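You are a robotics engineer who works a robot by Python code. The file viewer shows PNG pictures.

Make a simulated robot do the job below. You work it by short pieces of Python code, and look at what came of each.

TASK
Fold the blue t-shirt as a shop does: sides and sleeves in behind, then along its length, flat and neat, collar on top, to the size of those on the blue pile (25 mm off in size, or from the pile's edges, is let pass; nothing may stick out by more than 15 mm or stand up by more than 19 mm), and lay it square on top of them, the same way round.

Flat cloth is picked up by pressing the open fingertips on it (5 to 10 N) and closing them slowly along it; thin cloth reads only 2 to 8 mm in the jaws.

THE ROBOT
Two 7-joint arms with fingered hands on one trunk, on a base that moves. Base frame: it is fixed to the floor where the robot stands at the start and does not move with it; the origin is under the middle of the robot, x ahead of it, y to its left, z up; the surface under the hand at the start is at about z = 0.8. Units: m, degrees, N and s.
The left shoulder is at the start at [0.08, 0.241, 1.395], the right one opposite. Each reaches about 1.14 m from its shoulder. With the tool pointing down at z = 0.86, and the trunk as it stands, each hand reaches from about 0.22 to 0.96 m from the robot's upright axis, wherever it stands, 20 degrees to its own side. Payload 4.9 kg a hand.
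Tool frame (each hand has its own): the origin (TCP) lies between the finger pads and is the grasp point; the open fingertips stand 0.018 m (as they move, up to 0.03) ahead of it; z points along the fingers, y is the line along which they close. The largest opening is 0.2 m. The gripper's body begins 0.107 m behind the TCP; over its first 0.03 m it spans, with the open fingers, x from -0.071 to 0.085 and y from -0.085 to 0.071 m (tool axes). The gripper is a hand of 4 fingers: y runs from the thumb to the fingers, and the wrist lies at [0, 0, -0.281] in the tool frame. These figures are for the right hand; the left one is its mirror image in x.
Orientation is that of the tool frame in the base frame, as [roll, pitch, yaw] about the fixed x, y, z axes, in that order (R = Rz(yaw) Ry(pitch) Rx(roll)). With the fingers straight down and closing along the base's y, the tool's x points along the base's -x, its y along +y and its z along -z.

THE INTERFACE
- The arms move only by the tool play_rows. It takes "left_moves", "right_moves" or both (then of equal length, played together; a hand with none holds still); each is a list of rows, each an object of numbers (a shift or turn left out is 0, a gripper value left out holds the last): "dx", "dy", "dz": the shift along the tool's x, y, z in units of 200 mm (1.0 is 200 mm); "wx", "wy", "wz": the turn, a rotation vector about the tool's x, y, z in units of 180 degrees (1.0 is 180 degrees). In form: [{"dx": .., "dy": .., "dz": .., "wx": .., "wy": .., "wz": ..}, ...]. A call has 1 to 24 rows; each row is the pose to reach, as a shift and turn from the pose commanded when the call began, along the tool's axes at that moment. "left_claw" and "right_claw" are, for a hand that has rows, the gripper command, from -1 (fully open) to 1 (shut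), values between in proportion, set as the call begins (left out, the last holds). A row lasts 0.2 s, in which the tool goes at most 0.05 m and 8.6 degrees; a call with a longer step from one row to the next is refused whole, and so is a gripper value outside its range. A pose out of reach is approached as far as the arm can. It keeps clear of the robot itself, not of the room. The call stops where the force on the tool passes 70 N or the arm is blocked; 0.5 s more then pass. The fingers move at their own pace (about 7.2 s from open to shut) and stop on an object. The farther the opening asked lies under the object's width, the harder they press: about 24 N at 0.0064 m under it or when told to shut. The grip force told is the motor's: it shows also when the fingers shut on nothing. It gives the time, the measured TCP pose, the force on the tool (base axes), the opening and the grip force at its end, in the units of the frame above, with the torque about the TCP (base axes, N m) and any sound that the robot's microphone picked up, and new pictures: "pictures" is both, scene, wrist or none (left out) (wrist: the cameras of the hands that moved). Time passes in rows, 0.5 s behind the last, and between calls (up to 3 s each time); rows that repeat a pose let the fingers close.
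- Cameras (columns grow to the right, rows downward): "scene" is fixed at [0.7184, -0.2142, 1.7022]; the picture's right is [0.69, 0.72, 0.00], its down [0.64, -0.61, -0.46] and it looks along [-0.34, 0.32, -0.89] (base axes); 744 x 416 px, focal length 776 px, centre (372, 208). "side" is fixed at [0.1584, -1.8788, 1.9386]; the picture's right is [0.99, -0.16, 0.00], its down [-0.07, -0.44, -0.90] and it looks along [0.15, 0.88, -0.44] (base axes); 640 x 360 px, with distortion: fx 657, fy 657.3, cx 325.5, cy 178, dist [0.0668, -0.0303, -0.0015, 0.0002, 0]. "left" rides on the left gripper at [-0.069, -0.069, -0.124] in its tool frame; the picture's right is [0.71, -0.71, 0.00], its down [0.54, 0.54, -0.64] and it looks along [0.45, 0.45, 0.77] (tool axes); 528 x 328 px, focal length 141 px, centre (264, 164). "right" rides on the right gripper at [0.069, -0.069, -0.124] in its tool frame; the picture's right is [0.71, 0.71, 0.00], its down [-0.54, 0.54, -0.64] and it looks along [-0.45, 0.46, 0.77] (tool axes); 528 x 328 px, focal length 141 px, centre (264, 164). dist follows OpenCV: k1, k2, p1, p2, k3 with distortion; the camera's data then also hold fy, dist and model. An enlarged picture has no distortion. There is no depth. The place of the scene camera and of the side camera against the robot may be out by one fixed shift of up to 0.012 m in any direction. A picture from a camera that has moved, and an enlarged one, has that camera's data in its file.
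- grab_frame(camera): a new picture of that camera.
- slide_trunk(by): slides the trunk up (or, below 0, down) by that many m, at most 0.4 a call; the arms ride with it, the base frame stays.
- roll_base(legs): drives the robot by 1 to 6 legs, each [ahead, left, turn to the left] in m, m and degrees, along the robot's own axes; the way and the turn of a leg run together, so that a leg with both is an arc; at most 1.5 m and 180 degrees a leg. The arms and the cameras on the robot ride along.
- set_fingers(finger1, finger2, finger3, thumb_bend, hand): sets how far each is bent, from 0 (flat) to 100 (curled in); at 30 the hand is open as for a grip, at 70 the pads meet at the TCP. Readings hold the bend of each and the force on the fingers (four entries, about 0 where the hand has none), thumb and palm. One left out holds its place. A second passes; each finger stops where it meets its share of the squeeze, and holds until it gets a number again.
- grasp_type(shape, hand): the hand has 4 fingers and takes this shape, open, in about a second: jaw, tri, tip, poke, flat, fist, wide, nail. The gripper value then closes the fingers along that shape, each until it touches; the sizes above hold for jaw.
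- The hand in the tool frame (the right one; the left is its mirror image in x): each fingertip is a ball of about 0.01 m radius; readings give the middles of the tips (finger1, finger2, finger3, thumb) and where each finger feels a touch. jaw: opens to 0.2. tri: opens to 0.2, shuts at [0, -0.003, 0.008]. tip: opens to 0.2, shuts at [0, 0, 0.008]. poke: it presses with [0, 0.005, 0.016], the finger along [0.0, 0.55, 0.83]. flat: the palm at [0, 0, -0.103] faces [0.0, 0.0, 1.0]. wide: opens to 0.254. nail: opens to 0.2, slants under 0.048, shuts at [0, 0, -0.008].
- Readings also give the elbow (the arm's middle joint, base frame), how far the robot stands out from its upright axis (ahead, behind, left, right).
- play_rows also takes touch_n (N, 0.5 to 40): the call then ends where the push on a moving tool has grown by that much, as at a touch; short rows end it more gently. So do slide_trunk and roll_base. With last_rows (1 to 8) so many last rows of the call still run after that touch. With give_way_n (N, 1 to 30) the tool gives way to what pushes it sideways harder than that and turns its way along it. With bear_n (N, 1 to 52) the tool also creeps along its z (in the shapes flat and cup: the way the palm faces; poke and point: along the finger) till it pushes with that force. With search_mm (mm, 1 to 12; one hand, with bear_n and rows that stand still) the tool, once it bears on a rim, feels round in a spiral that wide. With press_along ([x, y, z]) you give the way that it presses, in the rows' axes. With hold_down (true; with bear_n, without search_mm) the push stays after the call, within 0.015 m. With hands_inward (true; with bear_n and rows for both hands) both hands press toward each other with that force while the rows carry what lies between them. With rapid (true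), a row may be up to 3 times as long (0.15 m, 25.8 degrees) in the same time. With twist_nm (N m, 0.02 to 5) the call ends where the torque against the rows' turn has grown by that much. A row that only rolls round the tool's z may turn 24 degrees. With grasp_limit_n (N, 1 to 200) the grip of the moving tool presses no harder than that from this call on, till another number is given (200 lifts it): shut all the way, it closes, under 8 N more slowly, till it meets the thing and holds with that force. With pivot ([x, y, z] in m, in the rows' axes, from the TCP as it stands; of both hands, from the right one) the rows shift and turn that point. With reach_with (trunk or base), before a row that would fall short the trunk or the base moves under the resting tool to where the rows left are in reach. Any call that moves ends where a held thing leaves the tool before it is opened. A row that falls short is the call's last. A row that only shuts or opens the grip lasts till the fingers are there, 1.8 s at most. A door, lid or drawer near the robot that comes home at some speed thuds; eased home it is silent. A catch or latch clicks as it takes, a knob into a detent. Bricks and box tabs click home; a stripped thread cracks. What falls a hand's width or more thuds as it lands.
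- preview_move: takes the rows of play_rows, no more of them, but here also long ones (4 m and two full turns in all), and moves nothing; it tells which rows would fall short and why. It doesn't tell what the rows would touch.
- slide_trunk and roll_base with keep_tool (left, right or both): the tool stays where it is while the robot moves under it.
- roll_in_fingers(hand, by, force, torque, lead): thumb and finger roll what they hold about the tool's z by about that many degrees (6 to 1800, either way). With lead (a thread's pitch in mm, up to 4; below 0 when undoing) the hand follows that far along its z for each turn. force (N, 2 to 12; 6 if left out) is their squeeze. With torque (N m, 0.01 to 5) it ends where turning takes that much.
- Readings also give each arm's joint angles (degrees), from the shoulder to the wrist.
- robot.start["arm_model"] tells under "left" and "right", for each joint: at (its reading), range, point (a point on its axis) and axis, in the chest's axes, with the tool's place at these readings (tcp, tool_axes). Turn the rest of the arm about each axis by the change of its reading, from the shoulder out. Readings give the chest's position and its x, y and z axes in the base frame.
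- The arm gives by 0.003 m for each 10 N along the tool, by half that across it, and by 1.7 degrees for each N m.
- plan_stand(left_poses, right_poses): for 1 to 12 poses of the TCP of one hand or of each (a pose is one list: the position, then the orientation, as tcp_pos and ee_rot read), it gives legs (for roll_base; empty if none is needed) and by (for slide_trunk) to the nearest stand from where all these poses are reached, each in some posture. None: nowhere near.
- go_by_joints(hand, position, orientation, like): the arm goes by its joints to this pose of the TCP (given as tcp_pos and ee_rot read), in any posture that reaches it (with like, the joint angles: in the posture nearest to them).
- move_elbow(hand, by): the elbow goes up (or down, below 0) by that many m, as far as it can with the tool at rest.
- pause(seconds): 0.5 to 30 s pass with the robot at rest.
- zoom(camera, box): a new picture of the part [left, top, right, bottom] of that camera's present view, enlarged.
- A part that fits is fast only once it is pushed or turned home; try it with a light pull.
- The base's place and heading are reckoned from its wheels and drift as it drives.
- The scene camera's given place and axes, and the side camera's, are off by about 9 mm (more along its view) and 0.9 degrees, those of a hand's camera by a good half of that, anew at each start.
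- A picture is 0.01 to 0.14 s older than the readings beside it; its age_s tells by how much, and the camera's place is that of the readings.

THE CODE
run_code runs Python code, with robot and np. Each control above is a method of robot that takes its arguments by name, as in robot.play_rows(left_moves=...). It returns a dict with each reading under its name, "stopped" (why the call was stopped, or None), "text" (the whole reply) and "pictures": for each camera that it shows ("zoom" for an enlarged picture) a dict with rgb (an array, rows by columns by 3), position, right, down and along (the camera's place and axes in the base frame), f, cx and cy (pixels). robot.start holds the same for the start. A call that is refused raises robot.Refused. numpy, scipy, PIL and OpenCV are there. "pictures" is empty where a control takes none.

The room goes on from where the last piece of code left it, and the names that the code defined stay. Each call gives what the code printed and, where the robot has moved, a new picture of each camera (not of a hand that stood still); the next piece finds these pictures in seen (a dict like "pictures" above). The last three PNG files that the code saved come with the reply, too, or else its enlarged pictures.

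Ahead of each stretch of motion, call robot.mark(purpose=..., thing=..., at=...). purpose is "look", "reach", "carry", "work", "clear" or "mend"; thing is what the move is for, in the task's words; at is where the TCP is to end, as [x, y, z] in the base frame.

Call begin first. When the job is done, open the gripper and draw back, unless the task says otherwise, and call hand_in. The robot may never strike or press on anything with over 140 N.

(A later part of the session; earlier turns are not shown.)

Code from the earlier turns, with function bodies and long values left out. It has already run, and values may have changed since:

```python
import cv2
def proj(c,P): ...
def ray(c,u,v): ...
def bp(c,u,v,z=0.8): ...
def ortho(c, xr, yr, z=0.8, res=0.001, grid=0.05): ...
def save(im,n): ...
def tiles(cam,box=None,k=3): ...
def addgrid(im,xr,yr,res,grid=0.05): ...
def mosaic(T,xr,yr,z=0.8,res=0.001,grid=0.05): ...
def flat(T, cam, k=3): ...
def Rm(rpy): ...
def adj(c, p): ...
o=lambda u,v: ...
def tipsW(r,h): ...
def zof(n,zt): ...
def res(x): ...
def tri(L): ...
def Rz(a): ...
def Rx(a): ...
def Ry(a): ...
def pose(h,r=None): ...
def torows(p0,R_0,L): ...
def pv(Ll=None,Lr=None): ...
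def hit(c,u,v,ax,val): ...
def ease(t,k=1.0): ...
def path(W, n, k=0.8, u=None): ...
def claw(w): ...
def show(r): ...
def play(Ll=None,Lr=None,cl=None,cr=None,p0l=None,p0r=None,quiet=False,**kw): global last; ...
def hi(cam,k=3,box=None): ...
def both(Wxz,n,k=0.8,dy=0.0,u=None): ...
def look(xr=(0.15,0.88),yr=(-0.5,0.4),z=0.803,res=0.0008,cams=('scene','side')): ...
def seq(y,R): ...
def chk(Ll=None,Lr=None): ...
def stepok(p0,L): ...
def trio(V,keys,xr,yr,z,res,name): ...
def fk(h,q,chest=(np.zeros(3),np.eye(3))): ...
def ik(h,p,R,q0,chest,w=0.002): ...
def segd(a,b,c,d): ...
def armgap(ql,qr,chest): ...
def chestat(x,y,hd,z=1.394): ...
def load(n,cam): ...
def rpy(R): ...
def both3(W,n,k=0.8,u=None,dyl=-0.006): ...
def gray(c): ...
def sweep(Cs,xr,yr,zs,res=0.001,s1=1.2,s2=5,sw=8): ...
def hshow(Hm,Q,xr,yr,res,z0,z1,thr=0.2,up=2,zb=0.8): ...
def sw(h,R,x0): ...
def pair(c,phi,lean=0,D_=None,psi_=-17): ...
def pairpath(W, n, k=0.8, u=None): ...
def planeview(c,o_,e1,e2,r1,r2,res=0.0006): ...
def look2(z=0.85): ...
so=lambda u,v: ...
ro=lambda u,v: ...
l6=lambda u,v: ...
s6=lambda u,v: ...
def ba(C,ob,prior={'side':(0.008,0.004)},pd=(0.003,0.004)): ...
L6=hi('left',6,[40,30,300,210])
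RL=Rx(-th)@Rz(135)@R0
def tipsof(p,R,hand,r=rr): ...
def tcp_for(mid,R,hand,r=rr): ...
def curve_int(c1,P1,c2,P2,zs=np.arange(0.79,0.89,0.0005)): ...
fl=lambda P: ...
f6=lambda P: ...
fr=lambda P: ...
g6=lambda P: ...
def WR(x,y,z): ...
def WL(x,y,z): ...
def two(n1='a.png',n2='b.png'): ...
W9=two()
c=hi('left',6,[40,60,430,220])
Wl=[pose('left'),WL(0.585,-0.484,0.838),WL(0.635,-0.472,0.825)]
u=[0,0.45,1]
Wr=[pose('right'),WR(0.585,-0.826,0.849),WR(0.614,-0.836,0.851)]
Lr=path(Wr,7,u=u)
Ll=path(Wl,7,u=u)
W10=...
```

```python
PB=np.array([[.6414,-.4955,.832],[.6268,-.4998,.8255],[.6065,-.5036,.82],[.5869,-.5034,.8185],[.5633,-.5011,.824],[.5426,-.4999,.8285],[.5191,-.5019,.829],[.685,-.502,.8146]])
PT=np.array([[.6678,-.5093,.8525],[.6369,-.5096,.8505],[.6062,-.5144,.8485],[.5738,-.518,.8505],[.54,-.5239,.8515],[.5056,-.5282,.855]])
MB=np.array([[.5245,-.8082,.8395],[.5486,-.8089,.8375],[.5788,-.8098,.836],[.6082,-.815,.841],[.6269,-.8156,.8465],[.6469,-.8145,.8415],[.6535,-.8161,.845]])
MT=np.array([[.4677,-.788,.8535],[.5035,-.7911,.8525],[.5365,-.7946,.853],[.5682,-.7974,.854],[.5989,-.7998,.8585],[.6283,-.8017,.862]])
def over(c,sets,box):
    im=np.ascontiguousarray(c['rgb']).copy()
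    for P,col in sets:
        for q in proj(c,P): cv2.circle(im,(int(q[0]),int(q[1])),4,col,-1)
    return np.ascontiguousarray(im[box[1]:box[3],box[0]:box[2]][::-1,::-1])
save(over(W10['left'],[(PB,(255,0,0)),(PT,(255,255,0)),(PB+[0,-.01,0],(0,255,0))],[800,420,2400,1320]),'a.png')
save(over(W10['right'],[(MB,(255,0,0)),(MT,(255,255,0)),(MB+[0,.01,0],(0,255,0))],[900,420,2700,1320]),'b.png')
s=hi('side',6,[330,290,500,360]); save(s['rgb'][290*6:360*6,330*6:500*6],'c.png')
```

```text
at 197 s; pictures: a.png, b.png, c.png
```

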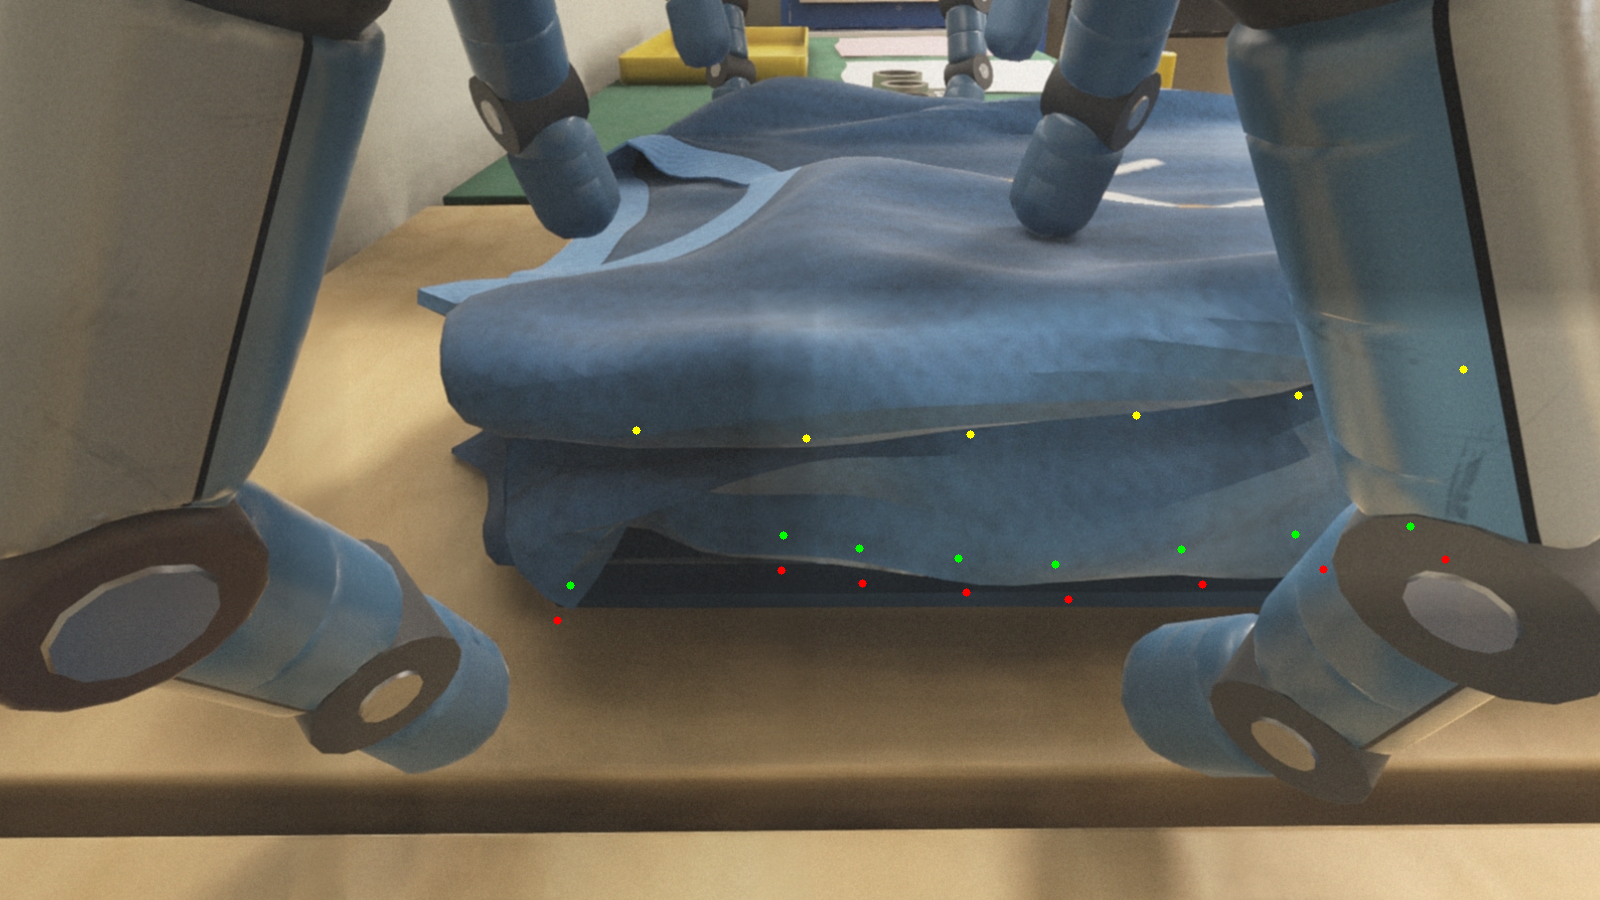

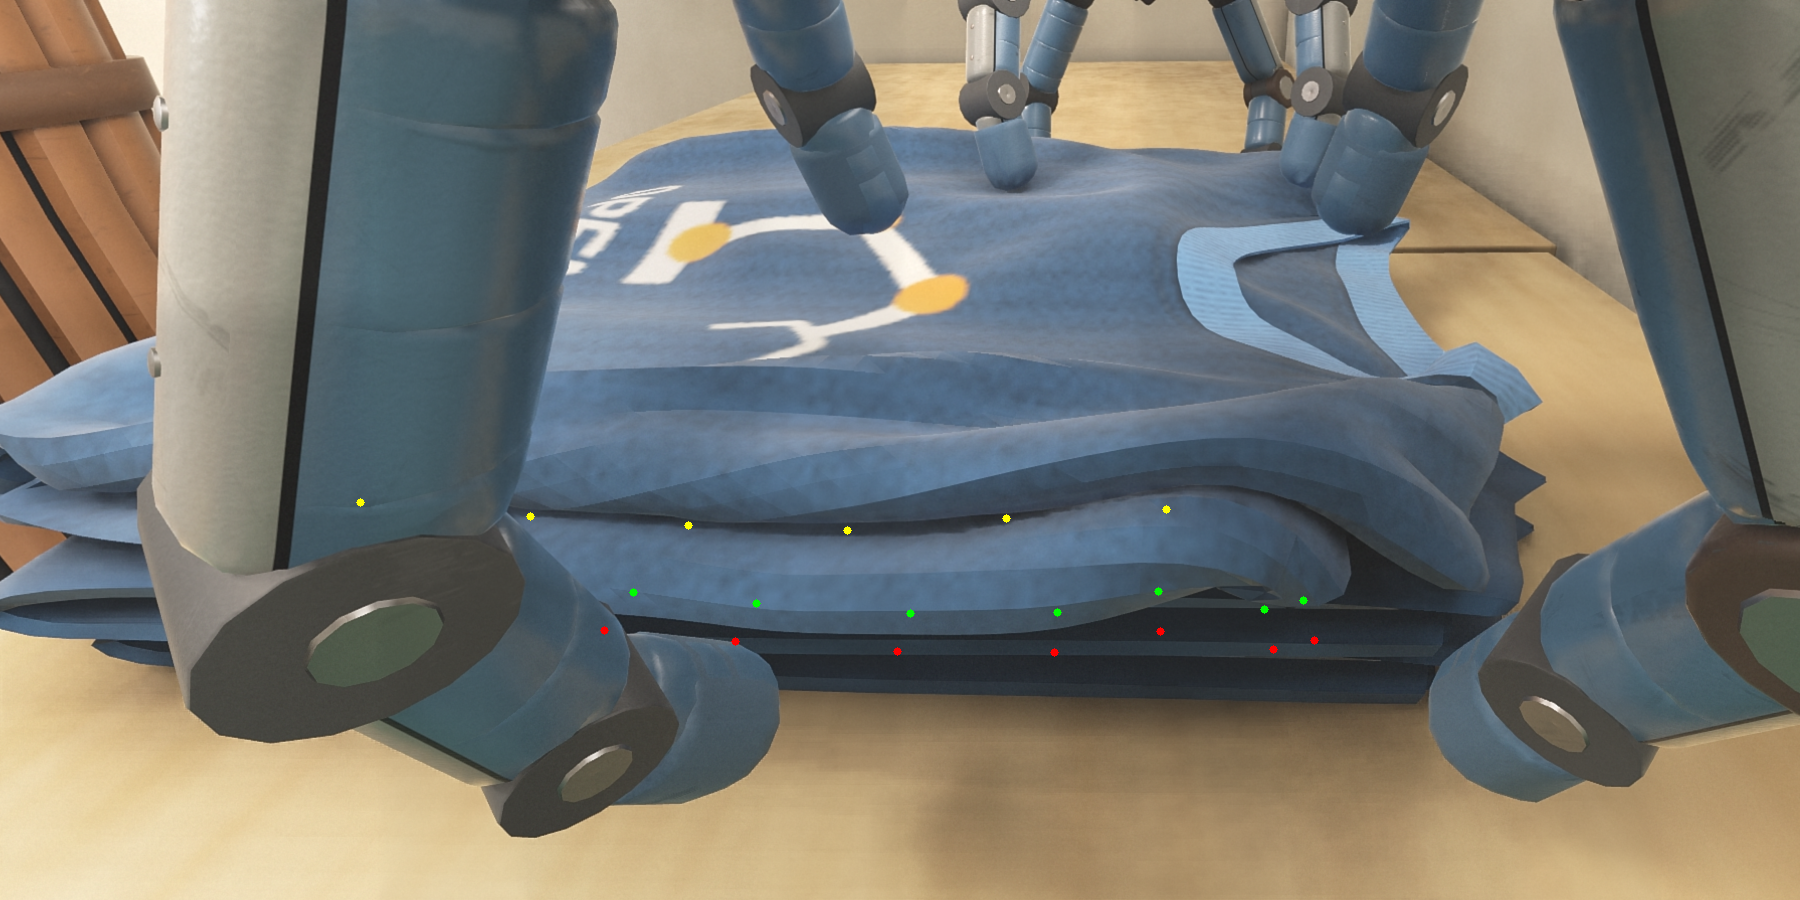

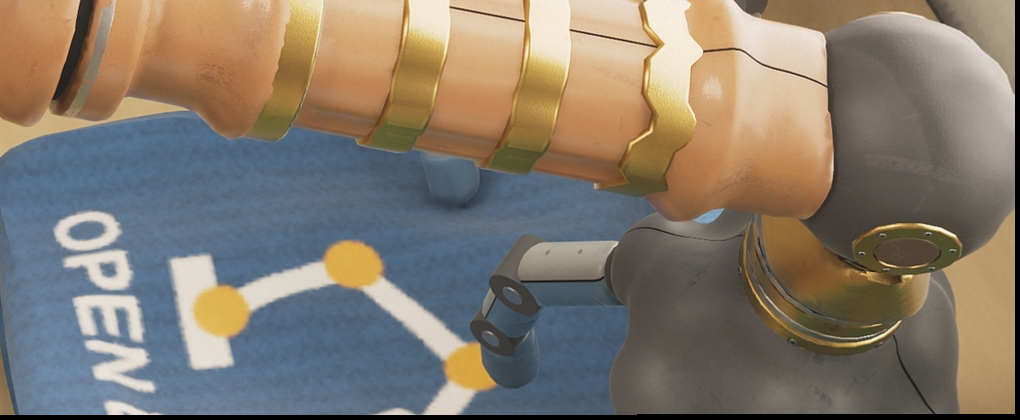

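```python
RL2=Rz(3.5)@RL
def WL2(x,y,z): return (tcp_for([x,y,z],RL2,'left'),RL2)
Wr=[pose('right'),WR(0.624,-0.822,0.843),WR(0.628,-0.809,0.8445),WR(0.63,-0.801,0.849),WR(0.63,-0.793,0.850)]
Wl=[pose('left'),WL2(0.634,-0.487,0.826),WL2(0.634,-0.499,0.832),WL2(0.634,-0.508,0.842),WL2(0.634,-0.515,0.848)]
print(np.round(tipsof(*Wl[-1],'left'),3),np.round(tipsof(*Wr[-1],'right'),3))
u=[0,0.33,0.6,0.8,1]
Lr=path(Wr,10,u=u); Ll=path(Wl,10,u=u)
if chk(Ll,Lr):
    robot.mark(purpose='work',thing='sides of the blue t-shirt, push them in flush with the pile',at=[float(v) for v in Lr[-1][0]])
    play(Ll,Lr,touch_n=8)
    W11=two()
```

```text
[[ 0.574 -0.519  0.848]
 [ 0.581 -0.627  0.899]
 [ 0.701 -0.62   0.899]
 [ 0.694 -0.511  0.848]] [[ 0.57  -0.793  0.85 ]
 [ 0.57  -0.684  0.901]
 [ 0.69  -0.684  0.901]
 [ 0.69  -0.793  0.85 ]]
every row is in reach

left p [0.6379, -0.5664, 0.8808] rot [161.7, -17.2, -38.9] F [-1.4, 1.1, 0.1] w 0.1495 g 0.0 
   ff [0.1, 0.0, 0.0, 0.0, 0.0, 0.1] tips [[-0.0861, -0.0004, 0.0081], [-0.0002, 0.0837, 0.0077], [0.0842, 0.0009, 0.0087], [0.0002, -0.0841, 0.0087]] 
   q [19.7, 75.3, -103.4, 60.1, 99.8, -50.6, -84.4] elbow [0.371, -0.149, 1.277]
right p [0.629, -0.7429, 0.8837] rot [162.1, 17.1, -137.2] F [-0.3, -3.0, 2.7] w 0.1515 g 0.0 
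   ff [4.2, 0.1, 0.1, 0.0, 0.3, 0.0] tips [[0.085, -0.0006, 0.0076], [-0.0002, 0.0849, 0.0084], [-0.0844, 0.0001, 0.0097], [-0.0001, -0.0845, 0.0076]] 
   q [16.7, 69.7, -79.1, 26.7, 96.1, -78.6, -143.0] elbow [0.226, -0.804, 1.253]
t 200.1 stopped None base [-0.192, -0.3824, -12.1] chest [-0.1818, -0.3854, 1.4001]
at 201 s; pictures: scene, right, left, side, a.png, b.png
```

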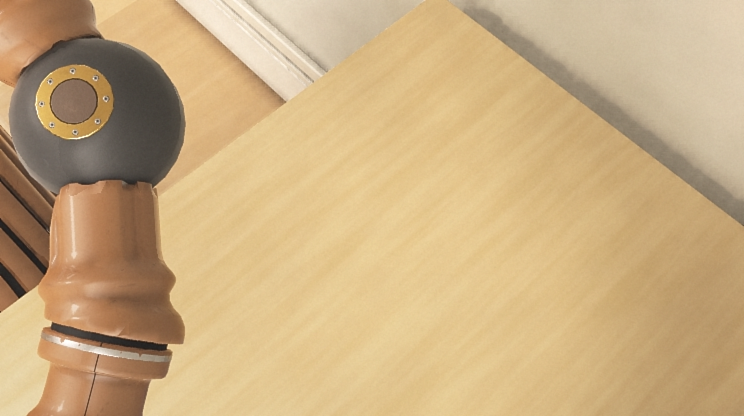

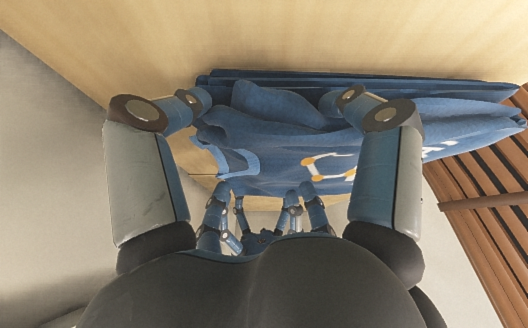

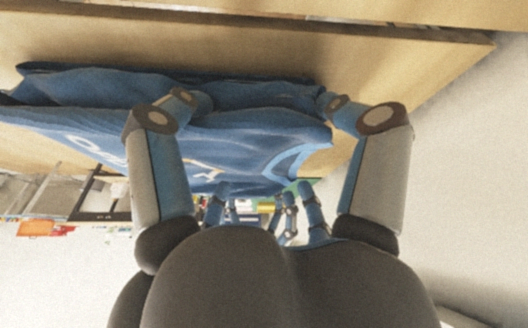

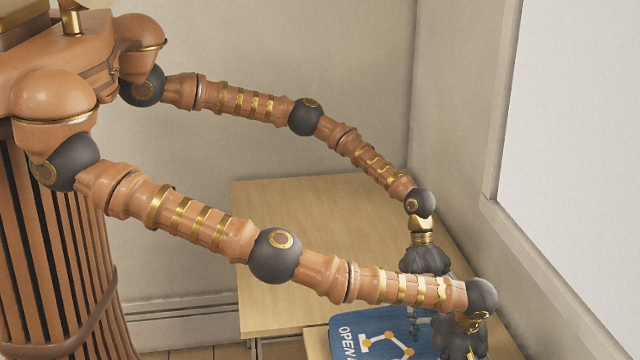

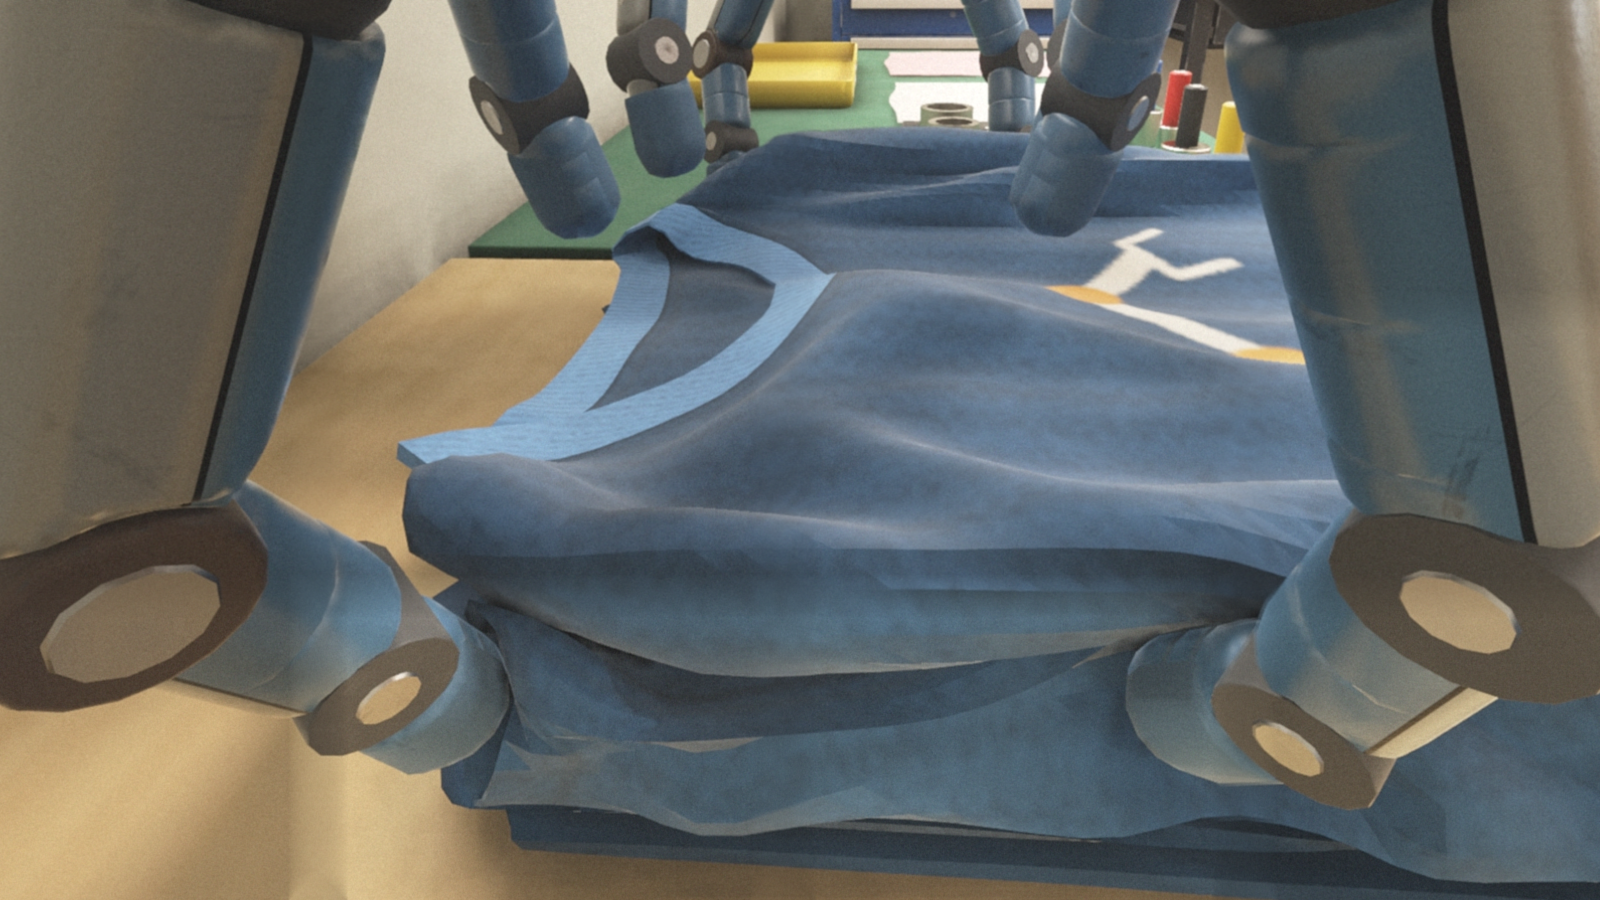

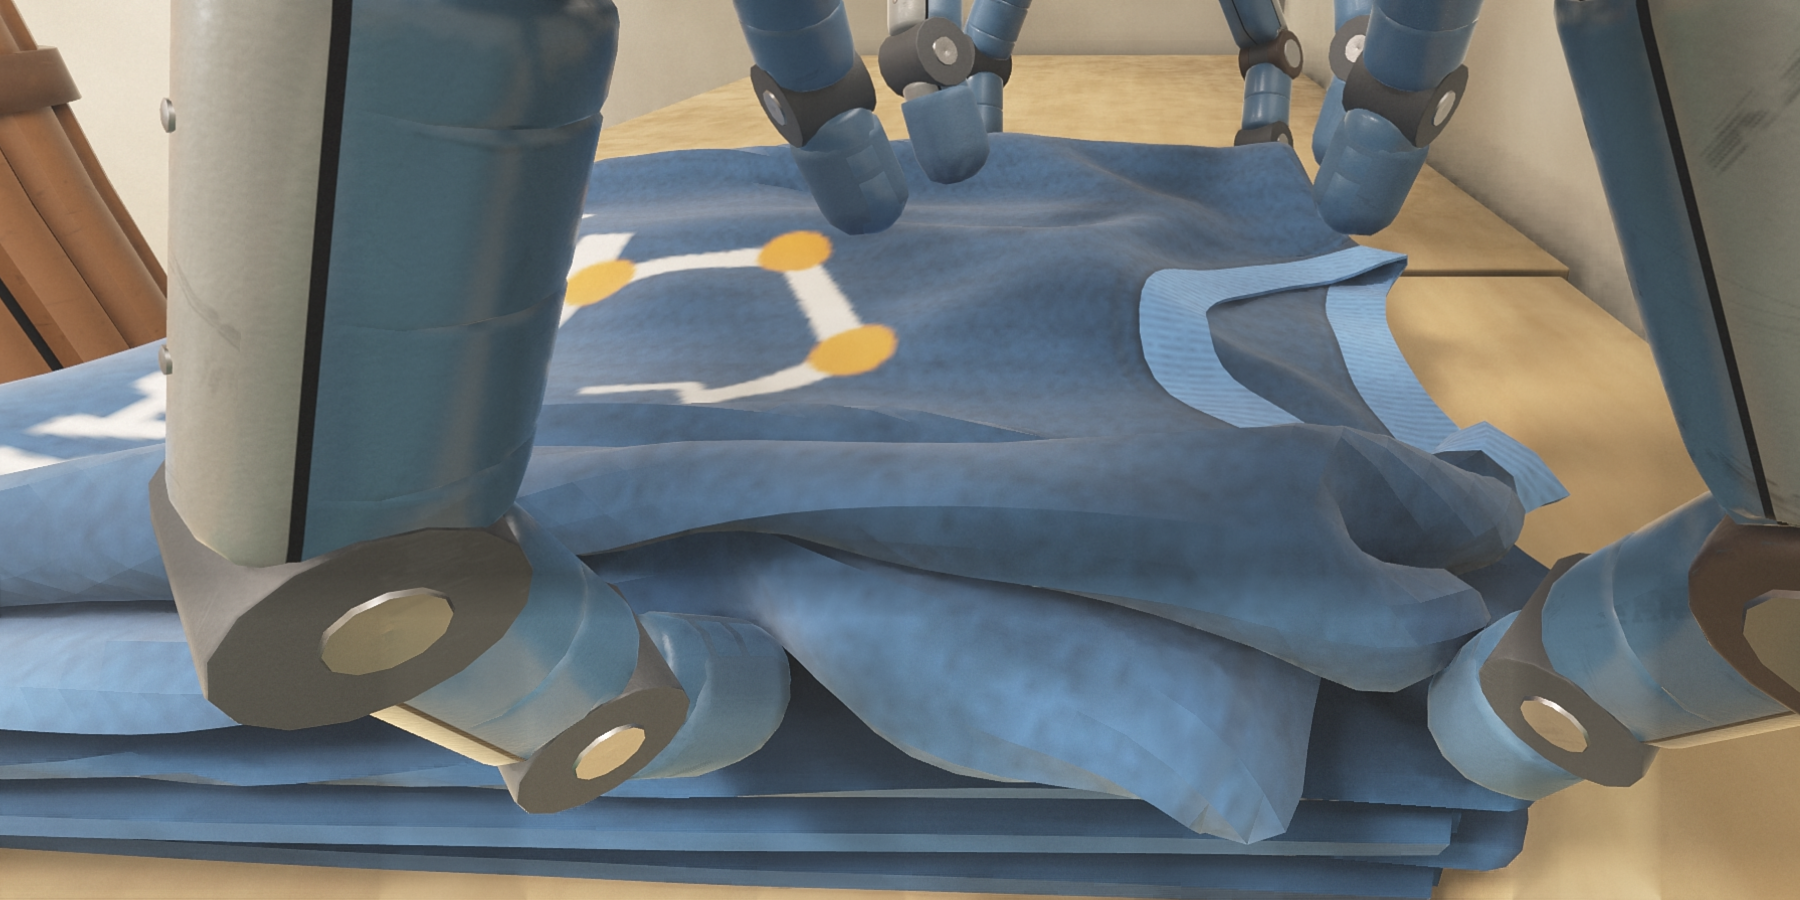

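```python
Wr=[pose('right'),WR(0.629,-0.801,0.856),WR(0.62,-0.822,0.861),WR(0.60,-0.842,0.865)]
Wl=[pose('left'),WL2(0.634,-0.505,0.852),WL2(0.628,-0.485,0.856),WL(0.615,-0.465,0.86)]
u=[0,0.3,0.65,1]
Lr=path(Wr,7,u=u); Ll=path(Wl,7,u=u)
if chk(Ll,Lr):
    robot.mark(purpose='clear',thing='sides of the blue t-shirt',at=[float(v) for v in Lr[-1][0]])
    play(Ll,Lr)
    W12=two()
    save(over(W12['left'],[(PB,(255,0,0)),(PT,(255,255,0)),(PB+[0,-.01,0],(0,255,0))],[800,420,2400,1320]),'a.png')
    save(over(W12['right'],[(MB,(255,0,0)),(MT,(255,255,0)),(MB+[0,.01,0],(0,255,0))],[900,420,2700,1320]),'b.png')
```

```text
every row is in reach

left p [0.6143, -0.5167, 0.8934] rot [161.8, -17.5, -41.8] F [-0.9, 1.5, 1.6] w 0.1492 g 0.0 
   ff [0.0, 0.0, 0.2, 0.0, 0.0, 0.0] tips [[-0.0851, -0.0002, 0.008], [-0.0002, 0.0837, 0.0077], [0.0842, 0.0009, 0.0087], [0.0002, -0.0841, 0.0087]] 
   q [28.0, 77.0, -105.4, 71.1, 98.3, -50.5, -84.2] elbow [0.367, -0.085, 1.289]
right p [0.5979, -0.7886, 0.8972] rot [161.4, 17.9, -138.3] F [-0.3, 0.5, 0.8] w 0.1511 g 0.1 
   ff [0.0, 0.1, 0.0, 0.1, 0.1, 0.0] tips [[0.085, 0.0, 0.0087], [-0.0002, 0.0849, 0.0084], [-0.0844, 0.0001, 0.0097], [-0.0001, -0.0845, 0.0076]] 
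   q [27.3, 68.4, -79.2, 39.8, 93.8, -80.4, -139.0] elbow [0.186, -0.871, 1.242]
t 203.4 stopped None base [-0.192, -0.3824, -12.1] chest [-0.1818, -0.3852, 1.3998]
at 203 s; pictures: scene, right, left, side, a.png, b.png
```

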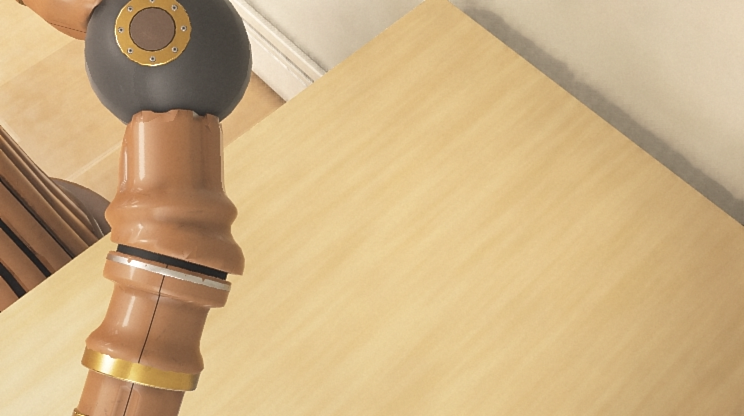

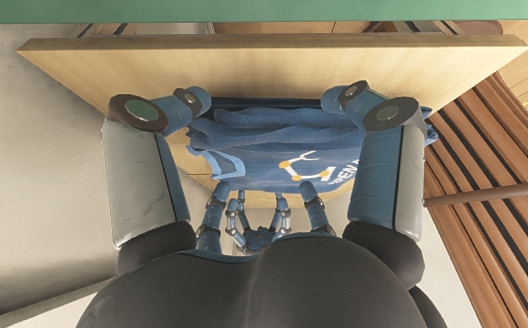

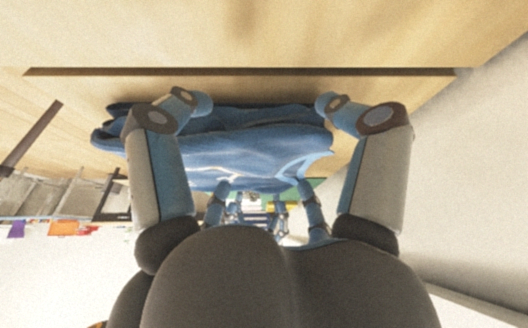

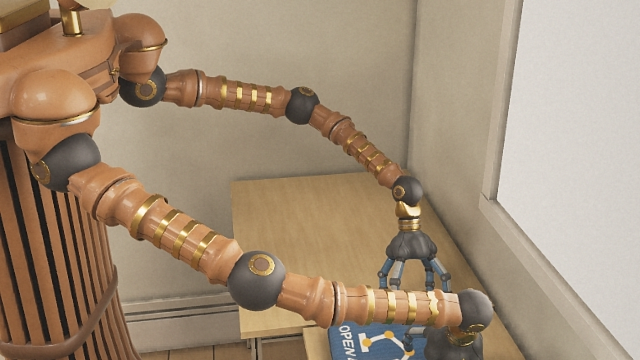

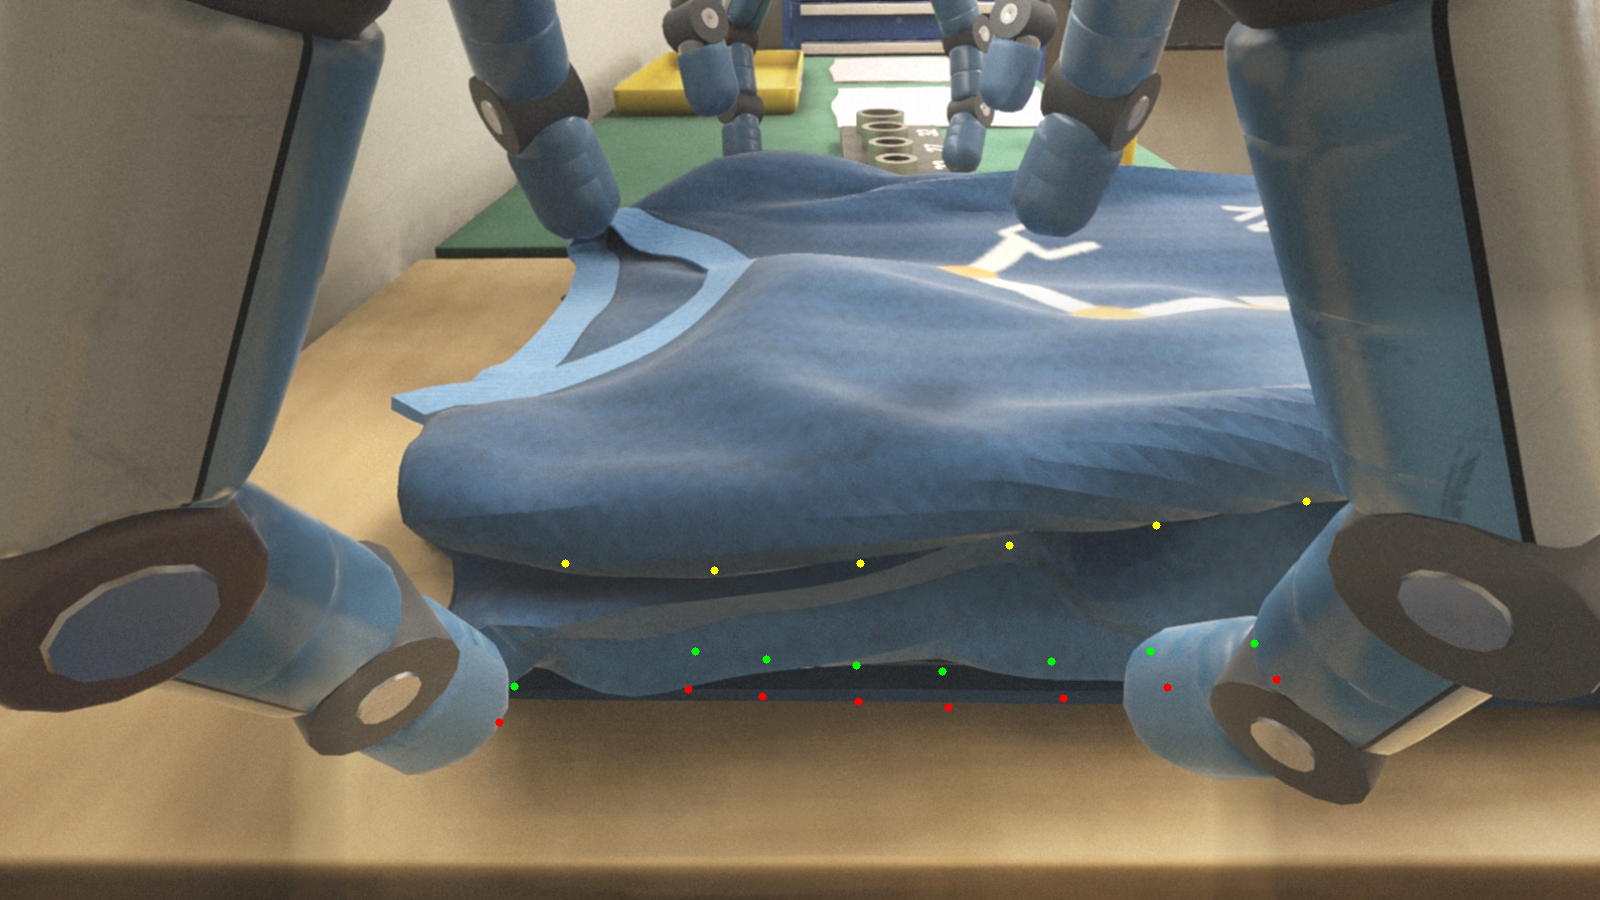

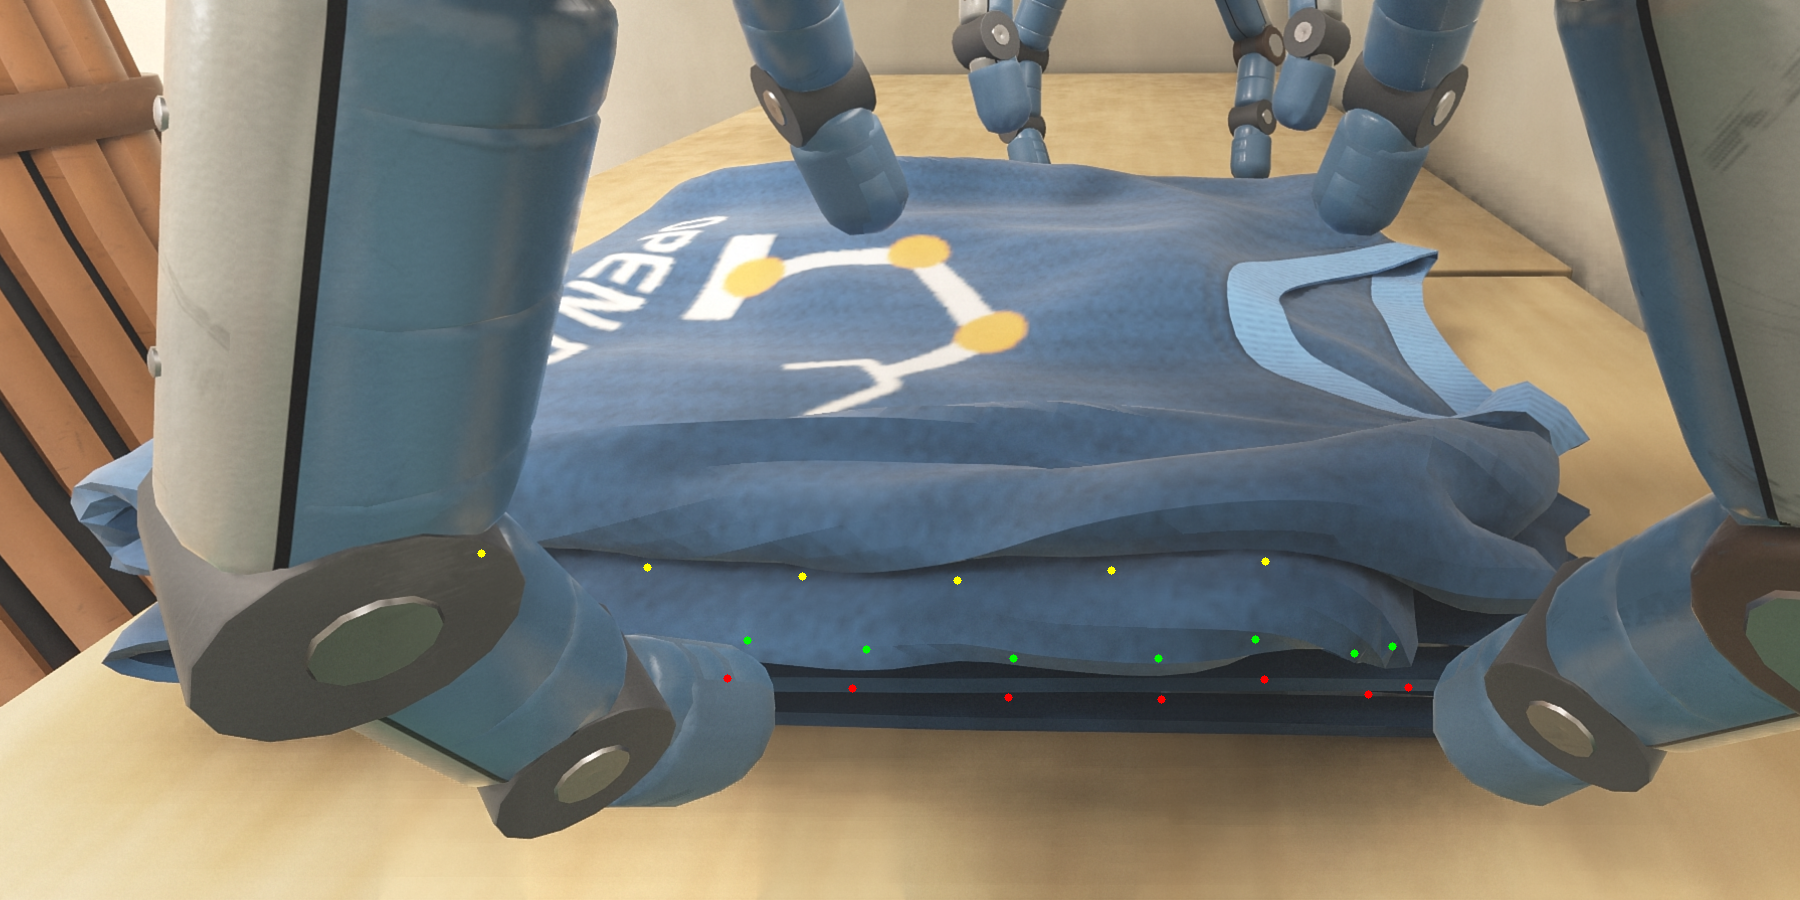

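```python
def xsec(c,x,yr,zr,res=0.0001):
    ys=np.arange(yr[0],yr[1],res); zs=np.arange(zr[1],zr[0],-res)
    Y,Zz=np.meshgrid(ys,zs); P=np.stack([np.full_like(Y,x),Y,Zz],-1)
    uv=proj(c,P).astype(np.float32)
    im=cv2.remap(np.ascontiguousarray(c['rgb']),uv[...,0]-0.5,uv[...,1]-0.5,cv2.INTER_LINEAR)
    return im
def edges_rays(c,x,y0,zr=(0.77,0.90),thr=5):
    zs=np.arange(zr[0],zr[1],0.0002); out=[]
    P=np.stack([np.stack([np.full_like(zs,x+d),np.full_like(zs,y0),zs],-1) for d in np.linspace(-.004,.004,9)])
    uv=proj(c,P).astype(np.float32)
    g=cv2.remap(np.ascontiguousarray(c['rgb']),uv[...,0]-0.5,uv[...,1]-0.5,cv2.INTER_LINEAR).astype(float).mean(0)
    return zs,g
import matplotlib
```

```text
Traceback (most recent call last):
  File "code88", line 13, in <module>
    import matplotlib
ModuleNotFoundError: No module named 'matplotlib'
at 203 s; pictures: none, as the robot has not moved
```

```python
def vert(c,y,xr,zr,res=0.0002):
    xs=np.arange(xr[0],xr[1],res); zs=np.arange(zr[1],zr[0],-res)
    X,Zz=np.meshgrid(xs,zs); P=np.stack([X,np.full_like(X,y),Zz],-1)
    uv=proj(c,P).astype(np.float32)
    im=cv2.remap(np.ascontiguousarray(c['rgb']),uv[...,0]-0.5,uv[...,1]-0.5,cv2.INTER_LINEAR)
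    im=np.clip((im/255.)**0.7*255,0,255).astype(np.uint8).copy()
    for z in np.arange(np.ceil(zr[0]/.01)*.01,zr[1],.01):
        r=int((zr[1]-z)/res); cv2.line(im,(0,r),(25,r),(255,0,0),1); cv2.putText(im,'%.2f'%z,(27,r+4),0,0.45,(255,255,0),1)
    for x in np.arange(np.ceil(xr[0]/.02)*.02,xr[1],.02):
        q=int((x-xr[0])/res); cv2.line(im,(q,0),(q,12),(255,0,0),1); cv2.putText(im,'%.2f'%x,(q-15,26),0,0.45,(255,255,0),1)
    return im
save(np.vstack([vert(c,-0.797,(0.37,0.72),(0.78,0.885),0.00025) for c in (W11['right'],W10['right'],W12['right'])]),'a.png')
save(np.vstack([vert(c,-0.515,(0.37,0.74),(0.78,0.885),0.00025) for c in (W11['left'],W10['left'],W12['left'])]),'b.png')
for W in (W10,W11,W12): print(W['left']['position'],W['right']['position'])
```

```text
[ 0.63512117 -0.37680719  0.93140598] [ 0.61990631 -0.92769136  0.95371201]
[ 0.63046677 -0.41965242  0.95624397] [ 0.63169582 -0.88277945  0.95563215]
[ 0.61374691 -0.36962211  0.96852498] [ 0.59878856 -0.93090661  0.96761152]
at 203 s; pictures: a.png, b.png
```

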